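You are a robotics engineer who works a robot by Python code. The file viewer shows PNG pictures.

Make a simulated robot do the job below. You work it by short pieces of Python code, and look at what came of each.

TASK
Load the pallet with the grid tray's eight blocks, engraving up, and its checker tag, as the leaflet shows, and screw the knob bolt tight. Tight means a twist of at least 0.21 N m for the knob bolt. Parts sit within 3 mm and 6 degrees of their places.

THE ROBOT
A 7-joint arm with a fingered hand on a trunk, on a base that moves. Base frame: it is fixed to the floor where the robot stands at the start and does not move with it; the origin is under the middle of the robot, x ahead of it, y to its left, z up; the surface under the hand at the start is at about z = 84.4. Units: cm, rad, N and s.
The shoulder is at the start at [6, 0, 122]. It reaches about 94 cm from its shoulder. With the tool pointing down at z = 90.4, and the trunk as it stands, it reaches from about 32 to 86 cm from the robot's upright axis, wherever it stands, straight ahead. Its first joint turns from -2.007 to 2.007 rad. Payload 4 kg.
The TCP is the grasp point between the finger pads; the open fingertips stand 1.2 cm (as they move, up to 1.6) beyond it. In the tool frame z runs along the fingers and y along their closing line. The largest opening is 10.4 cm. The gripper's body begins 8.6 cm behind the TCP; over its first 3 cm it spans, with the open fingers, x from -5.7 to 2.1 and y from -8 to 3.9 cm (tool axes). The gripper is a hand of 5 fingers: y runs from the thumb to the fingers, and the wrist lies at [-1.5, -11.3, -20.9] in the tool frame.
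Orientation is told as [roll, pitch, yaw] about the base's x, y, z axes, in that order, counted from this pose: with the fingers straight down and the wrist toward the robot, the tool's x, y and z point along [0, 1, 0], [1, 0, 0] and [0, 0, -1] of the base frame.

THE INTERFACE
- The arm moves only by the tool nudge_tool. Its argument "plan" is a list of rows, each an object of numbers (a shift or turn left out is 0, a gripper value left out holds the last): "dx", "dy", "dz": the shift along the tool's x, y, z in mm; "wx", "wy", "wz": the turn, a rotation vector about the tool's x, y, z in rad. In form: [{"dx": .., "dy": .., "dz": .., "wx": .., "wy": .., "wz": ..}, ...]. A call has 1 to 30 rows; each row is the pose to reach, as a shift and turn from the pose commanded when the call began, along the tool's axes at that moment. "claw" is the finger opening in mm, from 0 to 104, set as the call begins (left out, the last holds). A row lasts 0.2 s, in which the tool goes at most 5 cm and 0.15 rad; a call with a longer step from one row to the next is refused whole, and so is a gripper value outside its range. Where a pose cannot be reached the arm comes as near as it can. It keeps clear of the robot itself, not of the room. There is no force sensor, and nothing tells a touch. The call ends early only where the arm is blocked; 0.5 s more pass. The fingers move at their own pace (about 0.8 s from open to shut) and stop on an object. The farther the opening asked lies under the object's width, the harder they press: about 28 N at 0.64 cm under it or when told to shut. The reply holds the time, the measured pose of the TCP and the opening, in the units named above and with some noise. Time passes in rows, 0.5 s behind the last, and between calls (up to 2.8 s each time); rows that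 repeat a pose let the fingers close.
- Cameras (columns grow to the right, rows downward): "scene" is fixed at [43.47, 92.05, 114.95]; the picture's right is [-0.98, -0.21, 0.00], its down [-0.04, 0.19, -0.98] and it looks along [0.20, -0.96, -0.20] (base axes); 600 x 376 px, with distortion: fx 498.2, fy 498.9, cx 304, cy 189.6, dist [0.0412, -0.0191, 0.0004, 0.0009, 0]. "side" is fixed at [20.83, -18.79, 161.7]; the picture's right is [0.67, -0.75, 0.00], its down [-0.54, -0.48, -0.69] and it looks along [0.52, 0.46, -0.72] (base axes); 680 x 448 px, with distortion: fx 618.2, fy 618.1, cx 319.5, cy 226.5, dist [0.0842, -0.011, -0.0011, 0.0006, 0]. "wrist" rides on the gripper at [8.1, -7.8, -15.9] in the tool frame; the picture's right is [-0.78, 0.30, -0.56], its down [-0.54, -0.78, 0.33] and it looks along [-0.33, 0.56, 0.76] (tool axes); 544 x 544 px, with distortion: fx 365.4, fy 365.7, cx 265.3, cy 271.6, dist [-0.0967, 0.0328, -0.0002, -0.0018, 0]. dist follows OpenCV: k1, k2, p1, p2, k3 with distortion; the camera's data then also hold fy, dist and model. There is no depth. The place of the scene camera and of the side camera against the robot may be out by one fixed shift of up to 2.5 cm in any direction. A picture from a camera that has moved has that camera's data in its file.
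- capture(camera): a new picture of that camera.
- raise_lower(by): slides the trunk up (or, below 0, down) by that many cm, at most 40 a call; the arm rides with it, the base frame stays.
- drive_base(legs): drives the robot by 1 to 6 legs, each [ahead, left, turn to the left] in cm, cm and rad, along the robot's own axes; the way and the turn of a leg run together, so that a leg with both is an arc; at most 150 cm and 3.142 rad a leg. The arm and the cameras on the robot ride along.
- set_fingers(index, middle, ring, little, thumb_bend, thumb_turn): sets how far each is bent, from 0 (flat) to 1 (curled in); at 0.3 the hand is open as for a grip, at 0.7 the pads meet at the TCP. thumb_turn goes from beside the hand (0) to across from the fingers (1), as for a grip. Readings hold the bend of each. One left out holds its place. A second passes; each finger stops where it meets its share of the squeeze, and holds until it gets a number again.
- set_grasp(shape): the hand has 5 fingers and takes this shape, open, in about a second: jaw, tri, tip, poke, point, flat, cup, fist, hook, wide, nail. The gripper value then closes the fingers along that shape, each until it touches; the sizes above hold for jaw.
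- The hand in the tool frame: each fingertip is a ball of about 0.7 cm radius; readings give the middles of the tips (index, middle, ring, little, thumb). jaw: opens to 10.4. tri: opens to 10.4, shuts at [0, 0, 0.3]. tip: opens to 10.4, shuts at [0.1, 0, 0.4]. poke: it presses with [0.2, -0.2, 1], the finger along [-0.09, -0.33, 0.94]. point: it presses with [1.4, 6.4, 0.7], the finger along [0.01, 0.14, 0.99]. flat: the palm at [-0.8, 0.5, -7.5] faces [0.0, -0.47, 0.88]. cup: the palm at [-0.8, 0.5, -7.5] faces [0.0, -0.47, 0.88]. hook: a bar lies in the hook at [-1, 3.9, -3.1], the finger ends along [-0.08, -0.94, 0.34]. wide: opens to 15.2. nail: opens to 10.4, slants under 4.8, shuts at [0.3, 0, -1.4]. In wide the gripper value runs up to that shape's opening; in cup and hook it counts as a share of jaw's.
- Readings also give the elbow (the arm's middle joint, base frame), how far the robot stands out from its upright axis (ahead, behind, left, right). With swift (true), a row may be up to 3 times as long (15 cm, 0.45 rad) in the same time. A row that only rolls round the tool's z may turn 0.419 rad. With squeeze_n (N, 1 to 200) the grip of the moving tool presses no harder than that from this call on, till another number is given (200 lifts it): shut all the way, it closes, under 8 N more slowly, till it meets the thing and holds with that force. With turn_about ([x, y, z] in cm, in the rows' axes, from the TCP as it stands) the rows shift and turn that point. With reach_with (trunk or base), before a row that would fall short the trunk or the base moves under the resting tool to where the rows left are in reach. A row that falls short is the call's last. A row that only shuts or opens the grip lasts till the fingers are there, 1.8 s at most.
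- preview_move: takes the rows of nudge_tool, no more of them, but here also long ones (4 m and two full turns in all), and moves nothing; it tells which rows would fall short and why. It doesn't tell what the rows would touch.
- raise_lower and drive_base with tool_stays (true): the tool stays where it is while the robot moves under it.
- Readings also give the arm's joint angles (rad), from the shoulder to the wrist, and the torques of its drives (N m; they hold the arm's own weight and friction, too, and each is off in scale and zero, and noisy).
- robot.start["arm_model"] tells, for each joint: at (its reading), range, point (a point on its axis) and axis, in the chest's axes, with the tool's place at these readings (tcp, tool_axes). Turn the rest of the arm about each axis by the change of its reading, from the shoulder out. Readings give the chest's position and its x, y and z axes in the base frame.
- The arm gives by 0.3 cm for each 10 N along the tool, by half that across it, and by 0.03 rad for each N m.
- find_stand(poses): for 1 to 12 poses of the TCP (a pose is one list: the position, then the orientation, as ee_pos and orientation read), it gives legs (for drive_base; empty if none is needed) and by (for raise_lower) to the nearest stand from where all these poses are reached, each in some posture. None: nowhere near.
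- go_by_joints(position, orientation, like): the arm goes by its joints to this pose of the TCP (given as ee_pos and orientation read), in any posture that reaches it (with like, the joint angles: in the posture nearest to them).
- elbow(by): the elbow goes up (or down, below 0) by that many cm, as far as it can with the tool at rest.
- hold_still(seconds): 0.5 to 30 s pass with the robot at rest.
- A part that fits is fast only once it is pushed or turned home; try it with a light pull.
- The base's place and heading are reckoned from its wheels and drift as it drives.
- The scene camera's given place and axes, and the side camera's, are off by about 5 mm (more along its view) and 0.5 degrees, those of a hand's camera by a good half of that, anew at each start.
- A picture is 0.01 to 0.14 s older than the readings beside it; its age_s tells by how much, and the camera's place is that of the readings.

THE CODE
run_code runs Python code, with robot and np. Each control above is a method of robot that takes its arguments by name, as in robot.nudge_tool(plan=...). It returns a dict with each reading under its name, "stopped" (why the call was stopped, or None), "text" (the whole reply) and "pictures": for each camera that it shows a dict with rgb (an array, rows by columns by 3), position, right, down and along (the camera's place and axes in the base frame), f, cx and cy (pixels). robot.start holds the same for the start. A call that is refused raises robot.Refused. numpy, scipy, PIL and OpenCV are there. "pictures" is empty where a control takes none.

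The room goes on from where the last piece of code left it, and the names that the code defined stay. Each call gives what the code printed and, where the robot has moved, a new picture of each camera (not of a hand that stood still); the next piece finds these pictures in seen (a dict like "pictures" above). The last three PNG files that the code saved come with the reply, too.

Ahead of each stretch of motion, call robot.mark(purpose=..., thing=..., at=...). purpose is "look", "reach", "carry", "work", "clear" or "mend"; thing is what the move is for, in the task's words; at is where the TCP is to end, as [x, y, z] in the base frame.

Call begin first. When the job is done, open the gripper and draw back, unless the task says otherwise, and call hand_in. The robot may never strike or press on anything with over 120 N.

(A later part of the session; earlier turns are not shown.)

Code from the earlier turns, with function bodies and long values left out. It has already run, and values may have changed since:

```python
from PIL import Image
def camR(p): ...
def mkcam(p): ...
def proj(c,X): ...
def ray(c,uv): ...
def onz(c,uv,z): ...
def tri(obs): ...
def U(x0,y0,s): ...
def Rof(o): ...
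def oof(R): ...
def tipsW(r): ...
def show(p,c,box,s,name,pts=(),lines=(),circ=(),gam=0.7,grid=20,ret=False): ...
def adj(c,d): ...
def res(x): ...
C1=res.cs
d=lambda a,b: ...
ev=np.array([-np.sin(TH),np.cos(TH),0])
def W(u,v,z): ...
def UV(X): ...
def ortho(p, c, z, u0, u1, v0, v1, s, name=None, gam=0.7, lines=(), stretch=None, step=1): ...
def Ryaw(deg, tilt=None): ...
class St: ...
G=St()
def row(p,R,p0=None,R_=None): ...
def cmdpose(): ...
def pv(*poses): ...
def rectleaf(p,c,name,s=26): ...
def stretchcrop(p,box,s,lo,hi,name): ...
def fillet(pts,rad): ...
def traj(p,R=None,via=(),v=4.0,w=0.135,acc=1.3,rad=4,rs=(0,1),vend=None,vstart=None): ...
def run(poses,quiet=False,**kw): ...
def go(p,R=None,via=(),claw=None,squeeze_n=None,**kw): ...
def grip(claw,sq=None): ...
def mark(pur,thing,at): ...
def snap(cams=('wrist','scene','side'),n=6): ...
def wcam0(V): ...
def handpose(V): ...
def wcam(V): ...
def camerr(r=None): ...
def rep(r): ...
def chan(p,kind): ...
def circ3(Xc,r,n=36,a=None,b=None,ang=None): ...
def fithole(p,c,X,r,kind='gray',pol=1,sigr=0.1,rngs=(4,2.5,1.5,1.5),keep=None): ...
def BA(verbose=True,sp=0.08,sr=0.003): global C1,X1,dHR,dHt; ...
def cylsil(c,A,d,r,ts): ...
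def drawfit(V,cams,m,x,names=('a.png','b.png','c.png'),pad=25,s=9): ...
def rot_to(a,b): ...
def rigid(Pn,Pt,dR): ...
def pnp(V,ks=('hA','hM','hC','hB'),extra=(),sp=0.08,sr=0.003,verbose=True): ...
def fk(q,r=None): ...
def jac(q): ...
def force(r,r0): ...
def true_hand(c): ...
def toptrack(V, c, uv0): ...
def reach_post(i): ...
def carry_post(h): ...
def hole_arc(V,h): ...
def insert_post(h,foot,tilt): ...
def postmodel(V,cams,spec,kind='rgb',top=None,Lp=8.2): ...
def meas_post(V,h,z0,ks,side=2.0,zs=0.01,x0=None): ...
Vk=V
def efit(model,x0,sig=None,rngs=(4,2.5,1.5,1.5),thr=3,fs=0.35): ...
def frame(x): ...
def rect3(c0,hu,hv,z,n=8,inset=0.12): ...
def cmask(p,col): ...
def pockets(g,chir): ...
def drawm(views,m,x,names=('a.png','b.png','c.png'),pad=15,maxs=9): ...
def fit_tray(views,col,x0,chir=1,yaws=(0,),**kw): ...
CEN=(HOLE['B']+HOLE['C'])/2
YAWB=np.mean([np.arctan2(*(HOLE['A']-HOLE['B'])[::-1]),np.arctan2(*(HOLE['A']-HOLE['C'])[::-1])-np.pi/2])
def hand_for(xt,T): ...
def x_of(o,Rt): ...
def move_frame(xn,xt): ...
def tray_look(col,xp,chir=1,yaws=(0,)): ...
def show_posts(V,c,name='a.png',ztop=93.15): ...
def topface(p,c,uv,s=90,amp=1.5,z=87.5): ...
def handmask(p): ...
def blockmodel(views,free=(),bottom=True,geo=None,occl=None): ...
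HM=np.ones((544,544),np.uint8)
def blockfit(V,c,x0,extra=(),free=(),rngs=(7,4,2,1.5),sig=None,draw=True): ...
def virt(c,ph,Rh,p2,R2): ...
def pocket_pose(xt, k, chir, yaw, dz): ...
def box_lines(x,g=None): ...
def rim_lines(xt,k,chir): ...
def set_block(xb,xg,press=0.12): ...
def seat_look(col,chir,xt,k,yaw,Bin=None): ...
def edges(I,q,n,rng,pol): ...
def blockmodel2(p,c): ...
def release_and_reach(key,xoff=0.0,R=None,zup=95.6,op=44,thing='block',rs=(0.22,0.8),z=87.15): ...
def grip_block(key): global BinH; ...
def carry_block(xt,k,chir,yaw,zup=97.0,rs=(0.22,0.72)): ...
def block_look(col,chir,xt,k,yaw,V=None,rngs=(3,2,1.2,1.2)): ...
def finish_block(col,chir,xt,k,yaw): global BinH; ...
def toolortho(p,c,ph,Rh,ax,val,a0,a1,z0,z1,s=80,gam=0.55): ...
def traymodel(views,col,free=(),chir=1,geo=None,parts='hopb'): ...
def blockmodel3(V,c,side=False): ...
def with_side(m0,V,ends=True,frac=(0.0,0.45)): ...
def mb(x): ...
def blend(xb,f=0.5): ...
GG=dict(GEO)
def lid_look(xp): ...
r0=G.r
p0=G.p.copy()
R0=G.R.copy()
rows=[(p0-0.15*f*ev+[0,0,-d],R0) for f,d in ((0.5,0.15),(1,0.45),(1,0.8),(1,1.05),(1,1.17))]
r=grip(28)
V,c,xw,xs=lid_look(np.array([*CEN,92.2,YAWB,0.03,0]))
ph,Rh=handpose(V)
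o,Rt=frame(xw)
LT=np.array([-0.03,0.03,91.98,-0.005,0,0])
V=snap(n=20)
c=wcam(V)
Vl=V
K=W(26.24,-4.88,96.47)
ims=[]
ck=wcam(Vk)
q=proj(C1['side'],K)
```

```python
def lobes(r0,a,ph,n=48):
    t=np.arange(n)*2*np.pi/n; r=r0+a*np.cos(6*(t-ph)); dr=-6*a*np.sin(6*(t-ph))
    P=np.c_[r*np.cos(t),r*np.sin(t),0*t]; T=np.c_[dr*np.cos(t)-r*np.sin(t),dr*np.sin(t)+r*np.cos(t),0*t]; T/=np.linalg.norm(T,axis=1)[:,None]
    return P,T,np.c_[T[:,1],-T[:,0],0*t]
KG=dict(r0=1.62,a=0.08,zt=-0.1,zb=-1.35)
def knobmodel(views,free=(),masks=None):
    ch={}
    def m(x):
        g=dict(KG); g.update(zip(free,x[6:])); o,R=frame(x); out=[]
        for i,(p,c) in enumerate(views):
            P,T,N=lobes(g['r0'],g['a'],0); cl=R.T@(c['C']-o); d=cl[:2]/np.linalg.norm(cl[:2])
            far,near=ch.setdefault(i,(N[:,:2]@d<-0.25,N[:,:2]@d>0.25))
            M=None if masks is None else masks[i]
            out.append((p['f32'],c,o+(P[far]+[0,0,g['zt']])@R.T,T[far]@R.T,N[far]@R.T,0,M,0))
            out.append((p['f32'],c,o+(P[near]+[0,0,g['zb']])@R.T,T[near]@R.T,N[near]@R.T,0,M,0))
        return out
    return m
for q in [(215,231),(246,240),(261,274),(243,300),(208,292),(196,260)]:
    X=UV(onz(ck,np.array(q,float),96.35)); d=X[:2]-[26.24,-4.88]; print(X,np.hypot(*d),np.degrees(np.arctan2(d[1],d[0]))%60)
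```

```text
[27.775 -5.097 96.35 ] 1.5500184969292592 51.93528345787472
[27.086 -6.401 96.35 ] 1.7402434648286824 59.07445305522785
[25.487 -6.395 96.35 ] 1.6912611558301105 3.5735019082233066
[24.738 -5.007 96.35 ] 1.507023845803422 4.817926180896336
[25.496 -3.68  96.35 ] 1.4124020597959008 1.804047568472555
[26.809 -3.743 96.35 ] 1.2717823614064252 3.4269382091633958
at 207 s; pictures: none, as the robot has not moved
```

```python
views=[(Vk['wrist'],ck),(Vl['side'],C1['side']),(Vl['scene'],C1['scene']),(Vl['wrist'],wcam(Vl))]
m=knobmodel(views[:2],free=('r0','a','zb'))
xk=efit(m,[26.28,-4.95,96.47,0.02,0,0,1.6,0.07,-1.35],sig=[.3,.3,.1,.2,.01,.01,.2,.05,.3],rngs=(4,3,2,1.5),thr=1.5); print(xk,efit.info)
drawm([(Vk['wrist'],ck,0),(Vl['side'],C1['side'],1)],m,xk)
for yw in (-30,0,30):
    print(yw,pv((W(0,0,100),Ryaw(0)),(W(26.3,-4.9,101),Ryaw(yw)),(W(26.3,-4.9,96),Ryaw(yw)),(W(26.3,-4.9,104),Ryaw(yw))))
for ys in ((60,120,150),(60,120,180),(-60,-120,-150),(-60,-120,-180)):
    print(ys,pv(*[(W(0,0,96),Ryaw(y)) for y in ys]))
print(G.r['text'])
```

```text
[26.21  -4.956 96.532 -0.01  -0.005  0.001  1.497  0.07  -1.245] (0.13, 85, 88)
-30 every row is in reach
0 every row is in reach
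30 every row is in reach
(60, 120, 150) every row is in reach
(60, 120, 180) every row is in reach
(-60, -120, -150) every row is in reach
(-60, -120, -180) every row is in reach
time: 207.3
ee_pos: [54.37, 4.79, 93.62]
orientation: [0.011, -0.027, -0.299]
width: 2.96
shape: tri
bend: [0.59, 0.6, 0.96, 0.97, 0.58, 1.0]
fingertips: [[0.94, 2.07, 0.43], [-0.86, 2.05, 0.31], [-2.45, -0.6, -5.7], [-3.63, -0.87, -6.31], [-0.05, -2.16, 0.35]]
joint angles: [-0.642, 0.867, -0.548, 2.011, -0.049, -0.222, 0.738]
joint torques: [1.96, -16.68, -3.66, -2.62, -0.08, -0.53, 0.1]
elbow: [27.52, 16.07, 144.57]
joints allow a turn about the tool's z of: [3.142, -6.283]
trunk travel left (down, up): [-80.0, 19.0]
robot x, y, heading: [0.13, 0.19, -0.001]
stands out: [59.8, 27.6, 27.6, 27.6]
chest position: [0.16, 0.18, 121.72]
chest axes: [[1.0, 0.0, -0.0015], [0.0, 1.0, -0.0012], [0.0015, 0.0012, 1.0]]
at 207 s; pictures: scene, wrist, side, a.png, b.png
```

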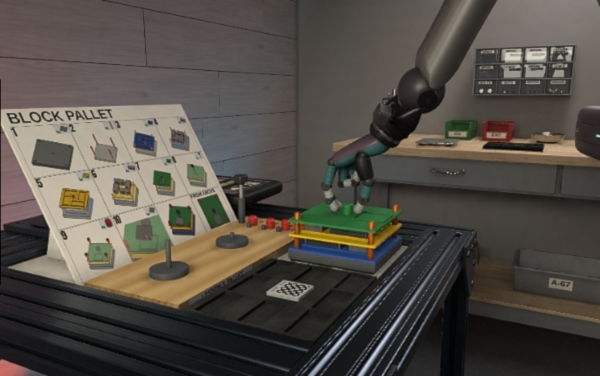

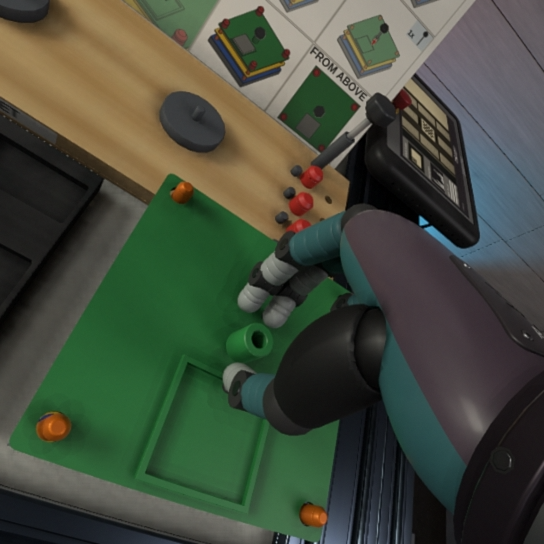

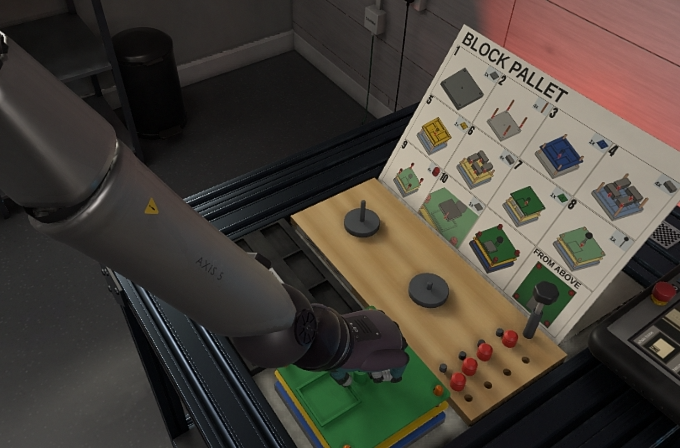

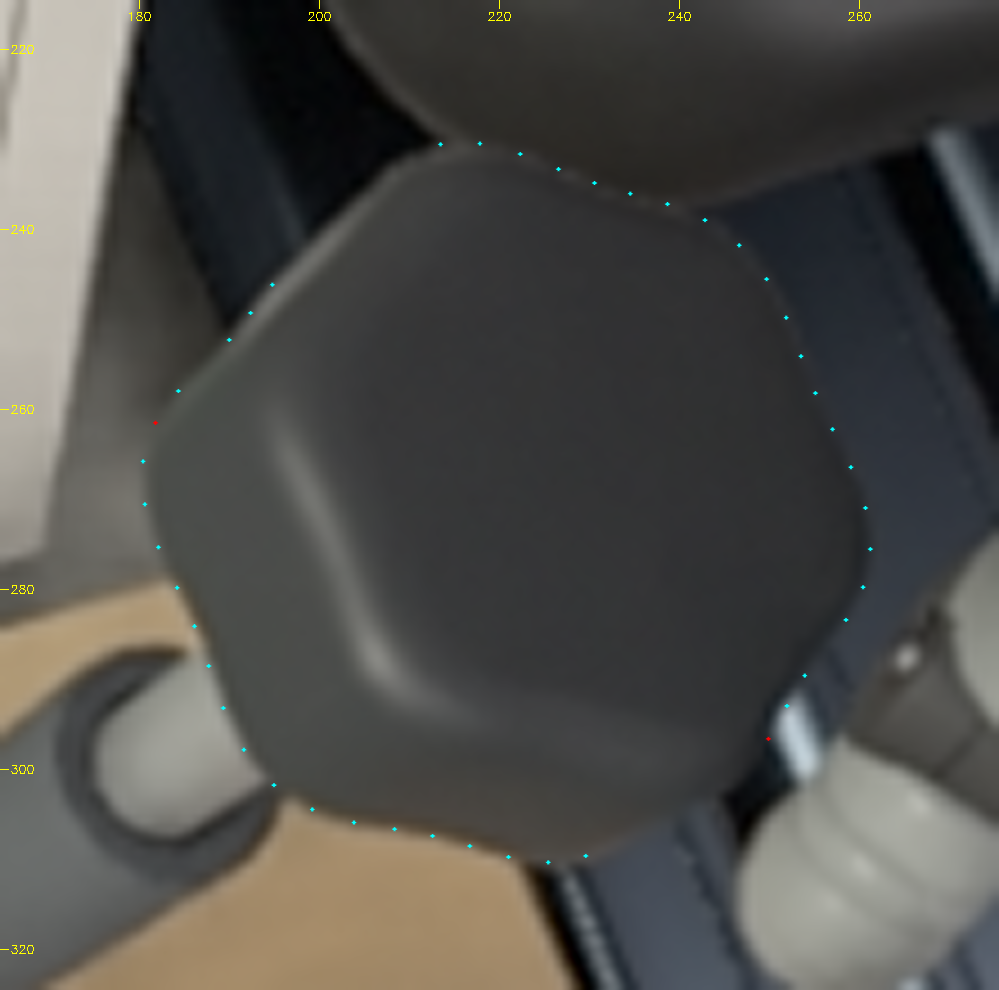

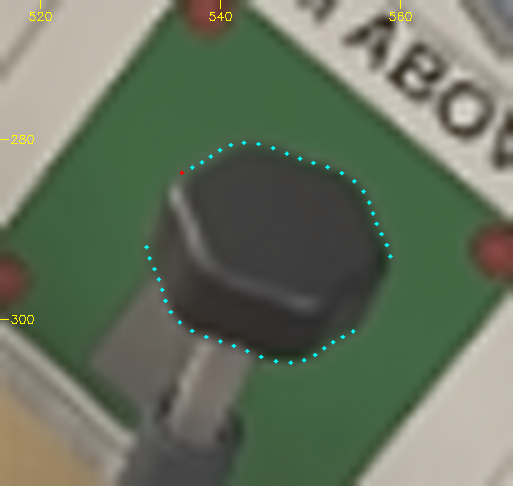

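```python
print(robot.start['arm_model'])
J=jac(G.r['joint angles']); print(np.round(J,3))
print(np.round(G.R.T@J[:3],3)); print(np.round(G.R.T@J[3:],3))
r=robot.capture(camera='wrist'); print(r.keys()); print(r['text'])
T=np.array([l[2]['joint torques'] for l in G.log[-14:]]); print(T)
```

```text
{'at': [-0.44977, 0.16685, -0.08517, 1.96053, -0.4873, 0.45012, 0.75032], 'range': [[-1.95477, 1.95477], [-0.31416, 2.70526], [-2.56563, 2.56563], [0.03491, 2.6529], [-2.86234, 2.86234], [-2.00713, 2.00713], [-3.00197, 3.00197]], 'point': [[5.89, -0.11, -9.98], [5.88, -0.12, 0.02], [7.44, 0.63, 10.37], [11.08, 2.37, 34.54], [20.0, 5.7, 28.64], [38.96, 12.78, 16.1], [43.17, 12.79, 10.52]], 'axis': [[0.001, 0.001, -1.0], [-0.4348, 0.9005, 0.0005], [0.1486, 0.0712, 0.9863], [-0.3577, 0.9337, -0.0135], [0.7963, 0.2974, -0.5267], [-0.5444, 0.7318, -0.4099], [0.6024, 0.001, -0.7982]], 'slides': [False, False, False, False, False, False, False], 'tcp': [50.32, 14.31, -4.81], 'tool_axes': [[-0.0002, 1.0, 0.0012], [1.0, 0.0002, 0.0007], [0.0007, 0.0012, -1.0]]}
[[ 0.046 -0.225 -0.158 -0.495  0.04  -0.185  0.021]
 [-0.481 -0.168  0.484 -0.229 -0.017 -0.107  0.03 ]
 [-0.    -0.413 -0.191 -0.21   0.025 -0.099  0.01 ]
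 [ 0.001 -0.599  0.61  -0.241  0.423 -0.283  0.602]
 [ 0.001  0.801  0.456  0.886 -0.272  0.866 -0.173]
 [-1.     0.     0.648 -0.396 -0.864 -0.411 -0.779]]
[[-0.446 -0.231  0.414 -0.366 -0.004 -0.158  0.035]
 [ 0.186 -0.178 -0.299 -0.412  0.044 -0.148  0.012]
 [ 0.001  0.406  0.187  0.194 -0.024  0.093 -0.009]]
[[-0.009  0.589  0.622  0.772 -0.145  0.74   0.003]
 [-0.03  -0.808  0.468 -0.503  0.458 -0.538  0.603]
 [ 1.    -0.018 -0.628  0.39   0.877  0.403  0.798]]
dict_keys(['stopped', 'text', 'taken', 'pictures'])
taken
[[  2.18 -23.08  -4.66  -4.54  -0.48  -0.34   0.14]
 [  1.83 -22.84  -3.95  -4.08  -0.48  -0.27   0.07]
 [  1.38 -18.37  -3.92  -3.1   -0.03  -0.72   0.15]
 [  2.32 -17.99  -3.25  -3.22  -0.03  -0.69   0.1 ]
 [  2.03 -17.94  -3.1   -2.26  -0.18  -0.29   0.03]
 [  1.51 -24.13  -3.07  -5.34  -0.34  -0.64   0.13]
 [  1.83 -23.4   -2.94  -5.32  -0.33  -0.44   0.09]
 [  1.97 -16.    -3.32  -3.63  -0.11  -0.74   0.1 ]
 [  1.56 -16.16  -4.94  -3.17  -0.11  -0.61   0.12]
 [  2.12 -16.94  -3.22  -3.01  -0.15  -0.74   0.06]
 [  1.4  -16.1   -3.96  -3.2   -0.03  -0.6    0.11]
 [ -1.59 -17.64  -0.44  -4.39  -0.17  -1.29   0.27]
 [ -0.03 -13.78   0.45  -2.63  -0.32  -0.73   0.2 ]
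 [  1.96 -16.68  -3.66  -2.62  -0.08  -0.53   0.1 ]]
at 207 s; pictures: none, as the robot has not moved
```

```python
KG.update(r0=1.5,a=0.07,zt=-0.1,zb=-1.25)
p=W(26.2,-4.97,96.2)
mark('reach','knob bolt',p)
r=go(p,Ryaw(29.5),via=[np.r_[G.p[:2],100.2],np.r_[p[:2],100.2]],rad=2.2,rs=(0.15,0.8),claw=44)
V=snap(n=10); c=wcam(V); ph,Rh=handpose(V)
m=knobmodel([(V['wrist'],c)],masks=[HM])
xk1=efit(m,[26.21,-4.956,96.53,-0.01,0,0],sig=[.3,.3,.05,.2,.005,.005],rngs=(5,3,2,1.5),thr=1.5); print(xk1,efit.info)
drawm([(V['wrist'],c,0)],m,xk1,pad=50); print('knob in tool',Rh.T@(W(*xk1[:3])-ph),r['fingertips'])
q=proj(C1['scene'],K); show(V['scene'],C1['scene'],(q[0]-40,q[1]-35,q[0]+40,q[1]+45),12,'b.png',gam=0.5)
LT=fit_tray([(V['side'],C1['side'],1),(V['scene'],C1['scene'],2)],'green',LT,geo=GG,parts='hobf') if False else LT
```

```text
t 210.5 cmd [26.2  -4.97 96.2 ] err(uvz) [-0.009 -0.255  0.147] rot [ 0.    -0.004 -0.002] w 4.35 
[26.134 -5.06  96.457 -0.002  0.001 -0.   ] (0.13, 39, 46)
knob in tool [ 0.174 -0.016 -0.109] [[0.9, 2.89, 0.45], [-0.88, 2.92, 0.39], [-2.44, -0.73, -5.49], [-3.66, -0.76, -6.3], [0.0, -3.01, 0.36]]
at 211 s; pictures: scene, wrist, side, a.png, b.png
```

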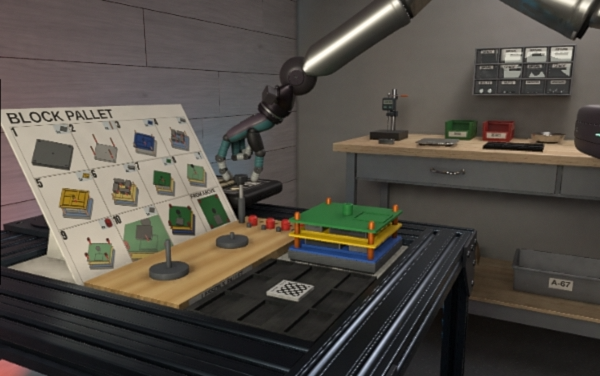

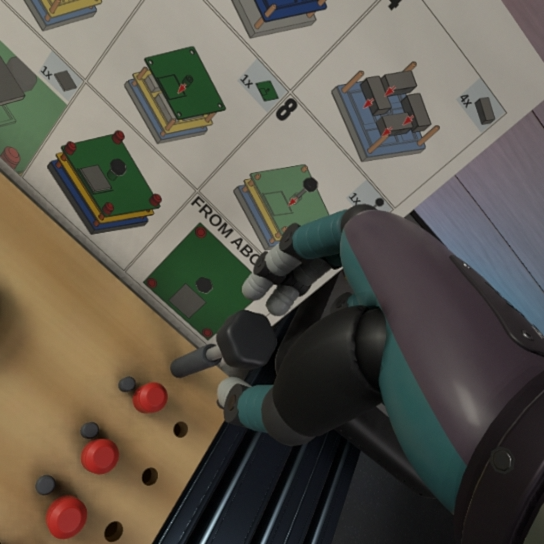

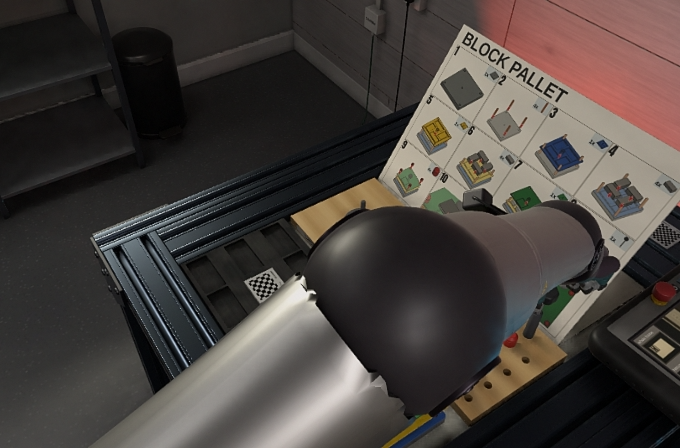

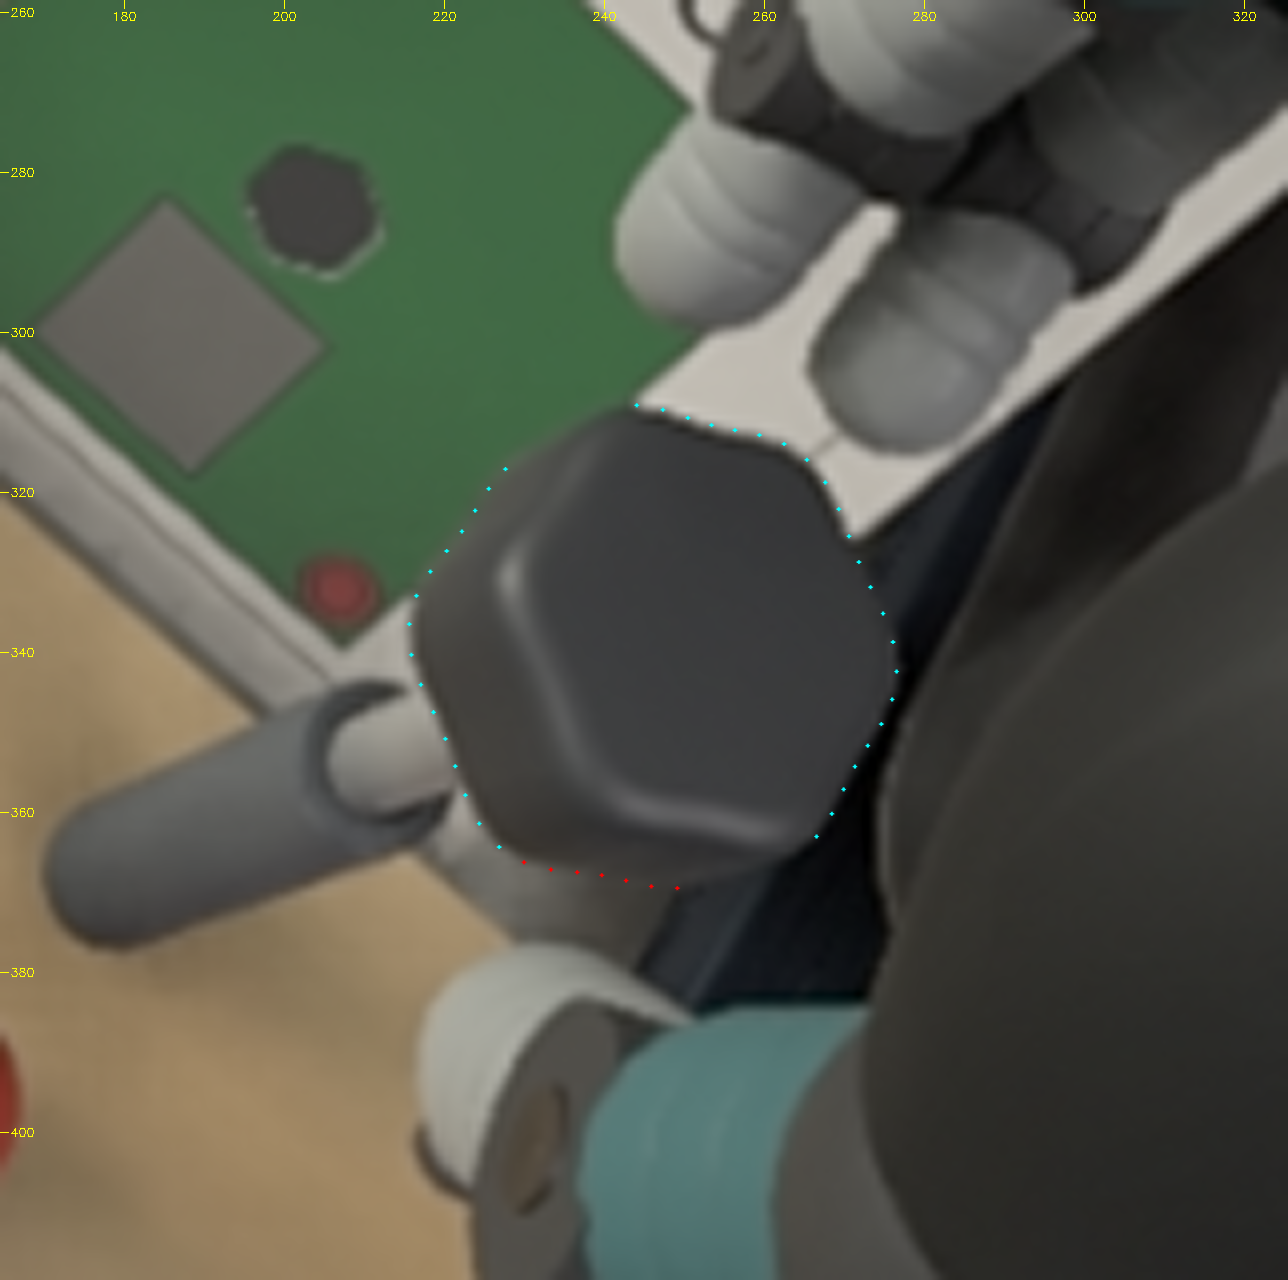

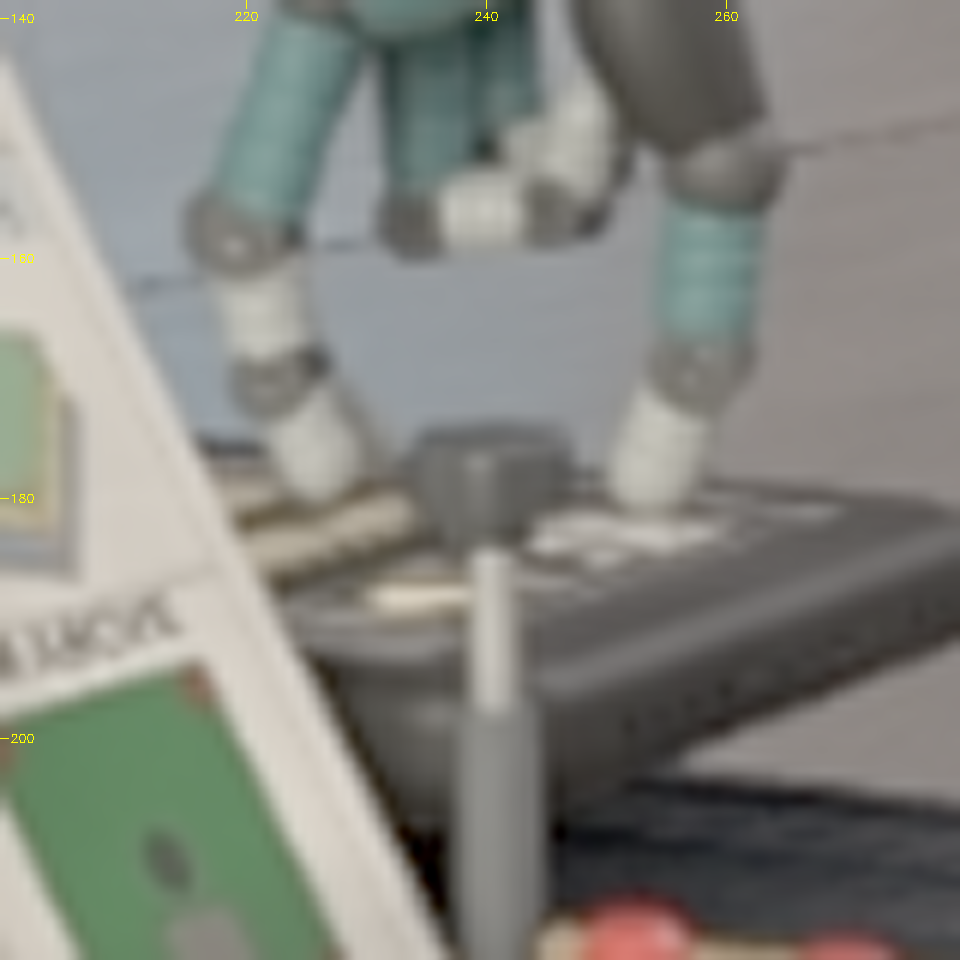

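```python
r0=G.r
go(G.p+G.R@np.array([0.16,0,0.17]))
r=grip(0,20); print(r['fingertips'],force(r,r0)[0])
V=snap(n=10); c=wcam(V); ph,Rh=handpose(V)
m=knobmodel([(V['wrist'],c)],masks=[HM])
xk2=efit(m,xk1,sig=[.3,.3,.05,.2,.005,.005],rngs=(5,3,2,1.5),thr=1.5); print(xk2,efit.info)
drawm([(V['wrist'],c,0)],m,xk2,pad=50); print('knob in tool',Rh.T@(W(*xk2[:3])-ph))
q=proj(C1['scene'],K); show(V['scene'],C1['scene'],(q[0]-40,q[1]-35,q[0]+40,q[1]+45),12,'b.png',gam=0.5)
```

```text
t 211.1 cmd [26.17  -4.811 96.032] err(uvz) [ 0.056 -0.2    0.02 ] rot [ 0.    -0.002 -0.   ] w 4.35 
t 213.4 cmd [26.17  -4.811 96.032] err(uvz) [ 0.053 -0.205  0.02 ] rot [ 0.    -0.002 -0.   ] w 2.01 
[[1.04, 1.56, 0.37], [-1.03, 1.64, 0.42], [-2.58, -0.6, -6.4], [-3.63, -0.71, -7.08], [0.01, -2.04, 0.28]] [-2.027  0.123  1.738]
[26.13  -5.057 96.433 -0.008  0.     0.   ] (0.13, 32, 46)
knob in tool [-0.017 -0.087 -0.385]
at 213 s; pictures: scene, wrist, side, a.png, b.png
```

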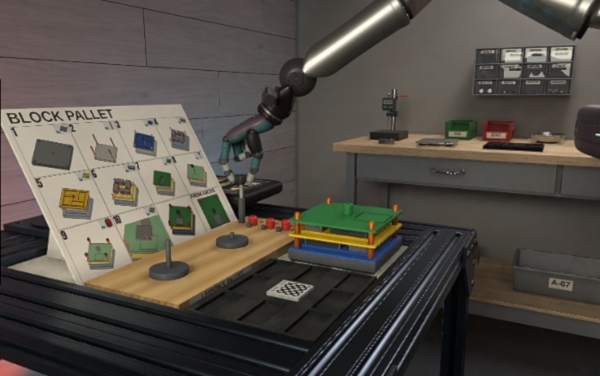

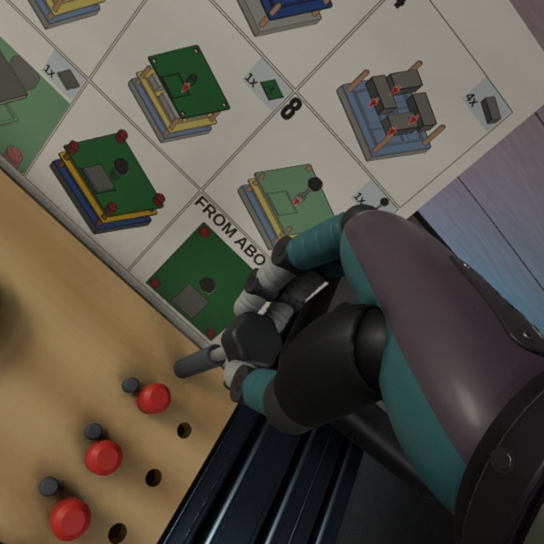

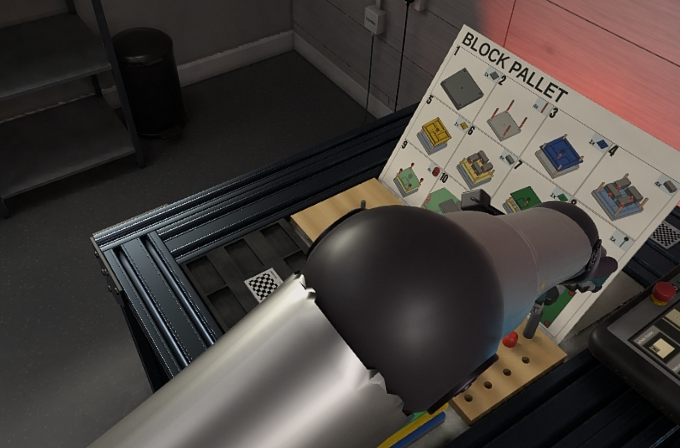

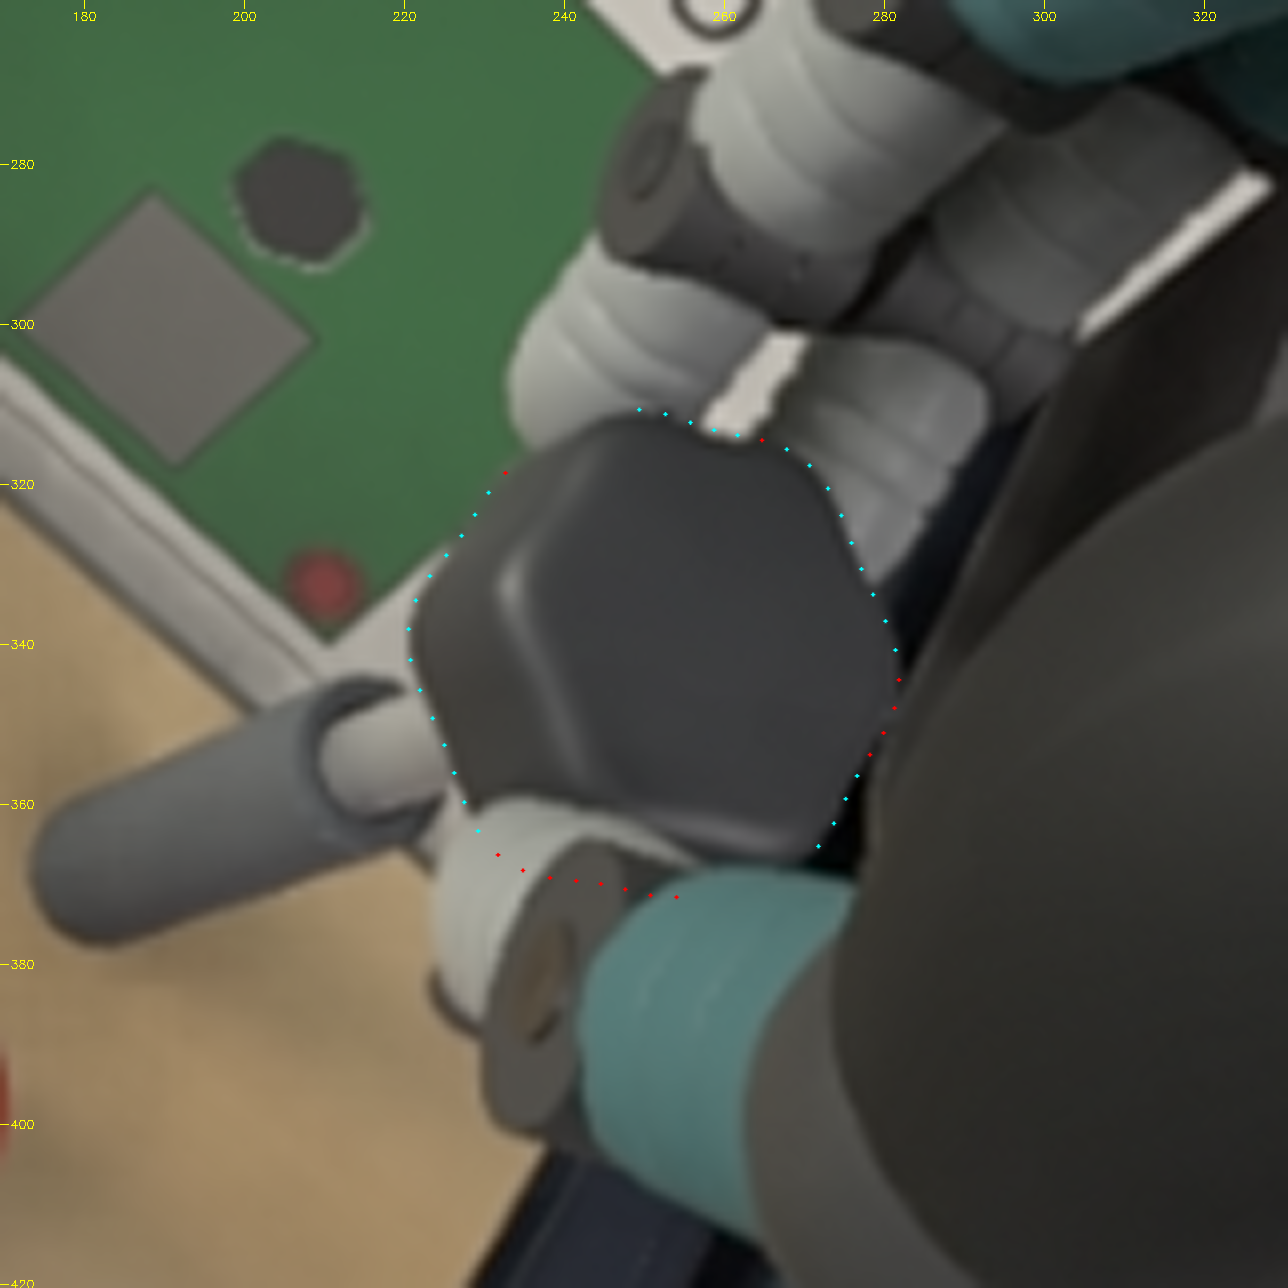

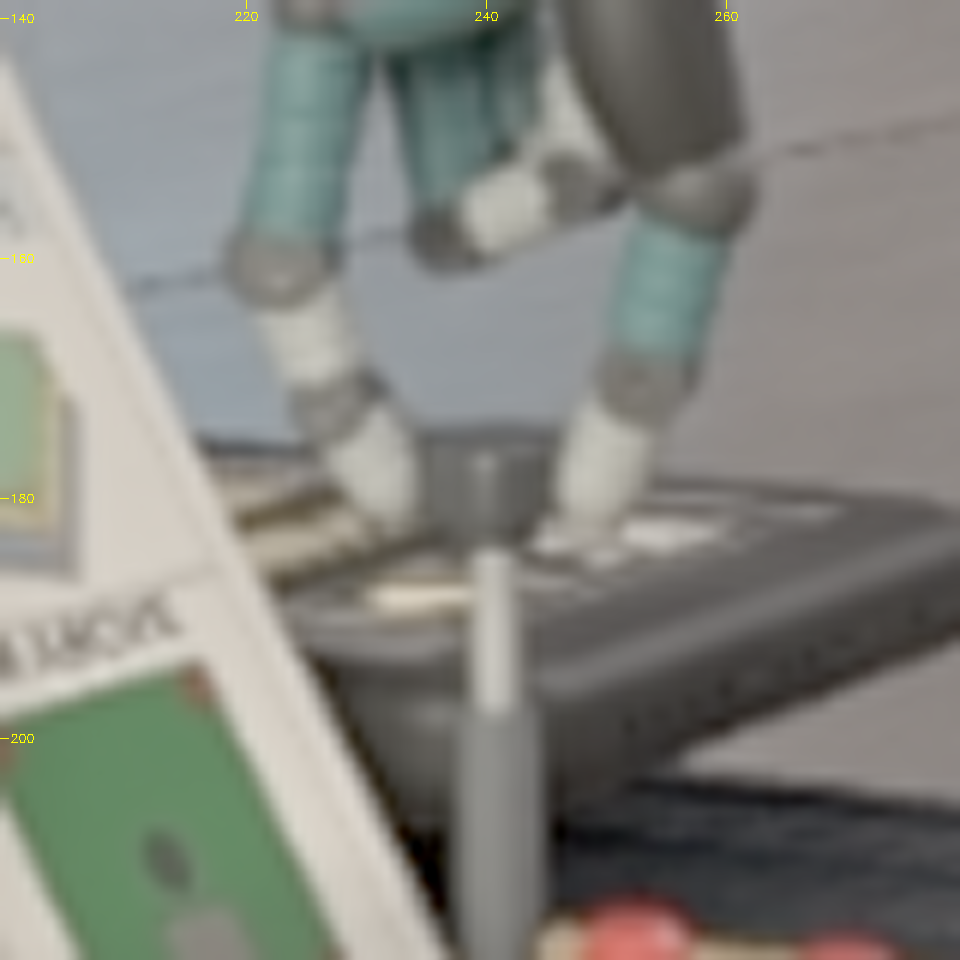

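```python
p=W(0.0,0.1,105.8)
rows=traj(p,Ryaw(149.5),via=[np.r_[G.p[:2],106.8]],rad=2,rs=(0.33,0.99),w=0.145,v=3.5,acc=1.0); print(len(rows))
rr=robot.preview_move(plan=[row(a,b) for a,b in rows]); print(rr['text']); print({k:v for k,v in rr.items() if k not in('text','pictures')})
rows2=rows[::3]+[(p,Ryaw(149.5)),(p-[0,0,11],Ryaw(149.5))]+[(p-[0,0,11],Ryaw(y)) for y in range(120,-151,-30)]
rr=robot.preview_move(plan=[row(a,b) for a,b in rows2]); print(rr['text'])
```

```text
22
every row is in reach
fingertips at the last pose, as now bent (base frame): [[52.4, 5.7, 105.4], [54.1, 6.6, 105.4], [56.7, 5.2, 112.1], [57.7, 5.6, 112.7], [55.0, 3.0, 105.4]]
{'stopped': None, 'every row is in reach': '', 'fingertips at the last pose, as now bent (base frame)': [[52.4, 5.7, 105.4], [54.1, 6.6, 105.4], [56.7, 5.2, 112.1], [57.7, 5.6, 112.7], [55.0, 3.0, 105.4]]}
every row is in reach
fingertips at the last pose, as now bent (base frame): [[52.4, 3.7, 94.4], [52.5, 5.6, 94.4], [54.9, 7.3, 101.1], [55.1, 8.4, 101.7], [56.1, 4.6, 94.4]]
at 213 s; pictures: scene, wrist, side
```

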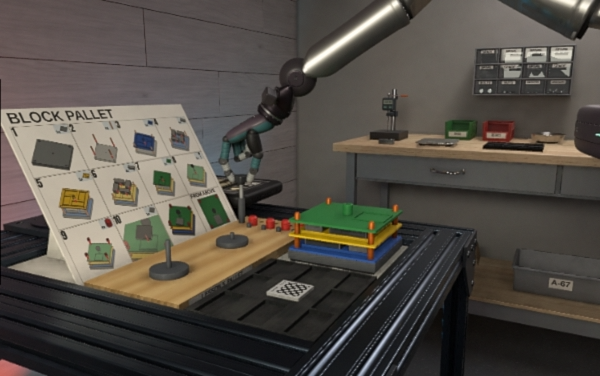

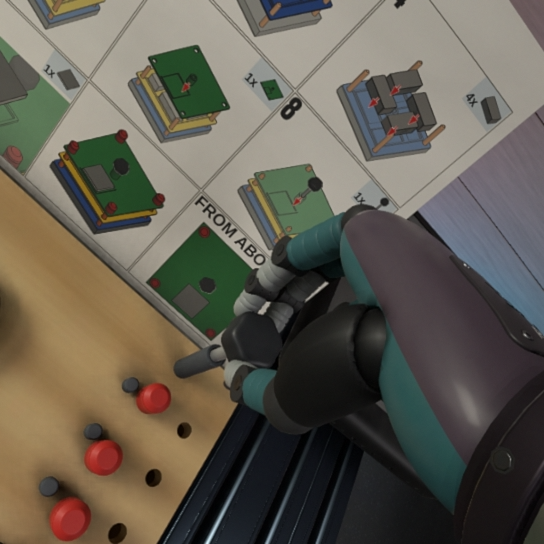

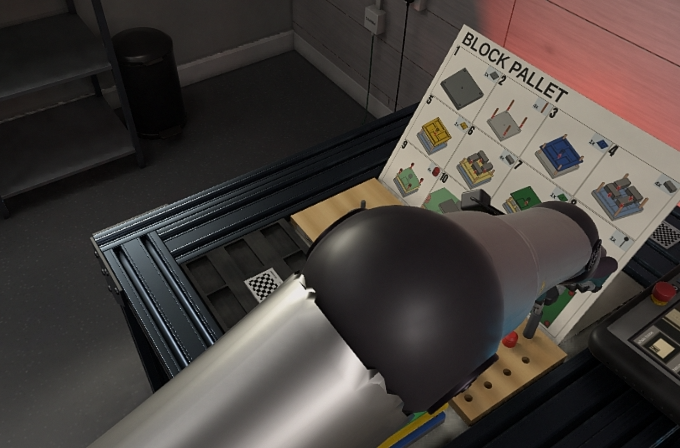

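```python
mark('carry','knob bolt',W(0,0,96))
r=run(rows); print(r['text'])
V=snap(n=10); c=wcam(V); ph,Rh=handpose(V)
show(V['wrist'],c,(130,280,300,420),7,'a.png',gam=0.5,pts=[W(LT[0],LT[1],93.95)])
q=proj(C1['scene'],W(0,0,100)); show(V['scene'],C1['scene'],(q[0]-45,q[1]-55,q[0]+45,q[1]+55),10,'b.png',gam=0.5,pts=[W(LT[0],LT[1],93.95),ph])
q=proj(C1['side'],W(0,0,99)); show(V['side'],C1['side'],(q[0]-50,q[1]-55,q[0]+50,q[1]+55),10,'c.png',gam=0.5,pts=[W(LT[0],LT[1],93.95),ph])
```

```text
t 218.3 cmd [ -0.    0.1 105.8] err(uvz) [-0.117 -0.149  0.064] rot [-0.001 -0.001  0.003] w 2.01 
time: 218.3
ee_pos: [54.16, 4.71, 106.0]
orientation: [0.007, -0.029, 2.062]
width: 2.01
shape: tri
bend: [0.64, 0.63, 1.0, 1.0, 0.6, 1.0]
fingertips: [[1.06, 1.48, 0.4], [-1.03, 1.64, 0.42], [-2.51, -0.45, -6.46], [-3.68, -0.59, -7.06], [0.01, -2.04, 0.28]]
joint angles: [0.721, 1.246, 1.278, 1.318, -0.492, 1.417, -1.667]
joint torques: [2.15, -19.51, 7.14, -1.99, 0.61, 0.23, 0.06]
elbow: [31.17, -22.07, 133.0]
joints allow a turn about the tool's z of: [5.411, -1.571]
trunk travel left (down, up): [-80.0, 19.0]
robot x, y, heading: [0.13, 0.19, -0.001]
stands out: [66.9, 27.6, 27.6, 30.1]
chest position: [0.24, -0.07, 121.98]
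chest axes: [[1.0, 0.0, -0.0019], [0.0, 1.0, 0.0], [0.0019, 0.0, 1.0]]
at 218 s; pictures: scene, wrist, side, a.png, b.png, c.png
```

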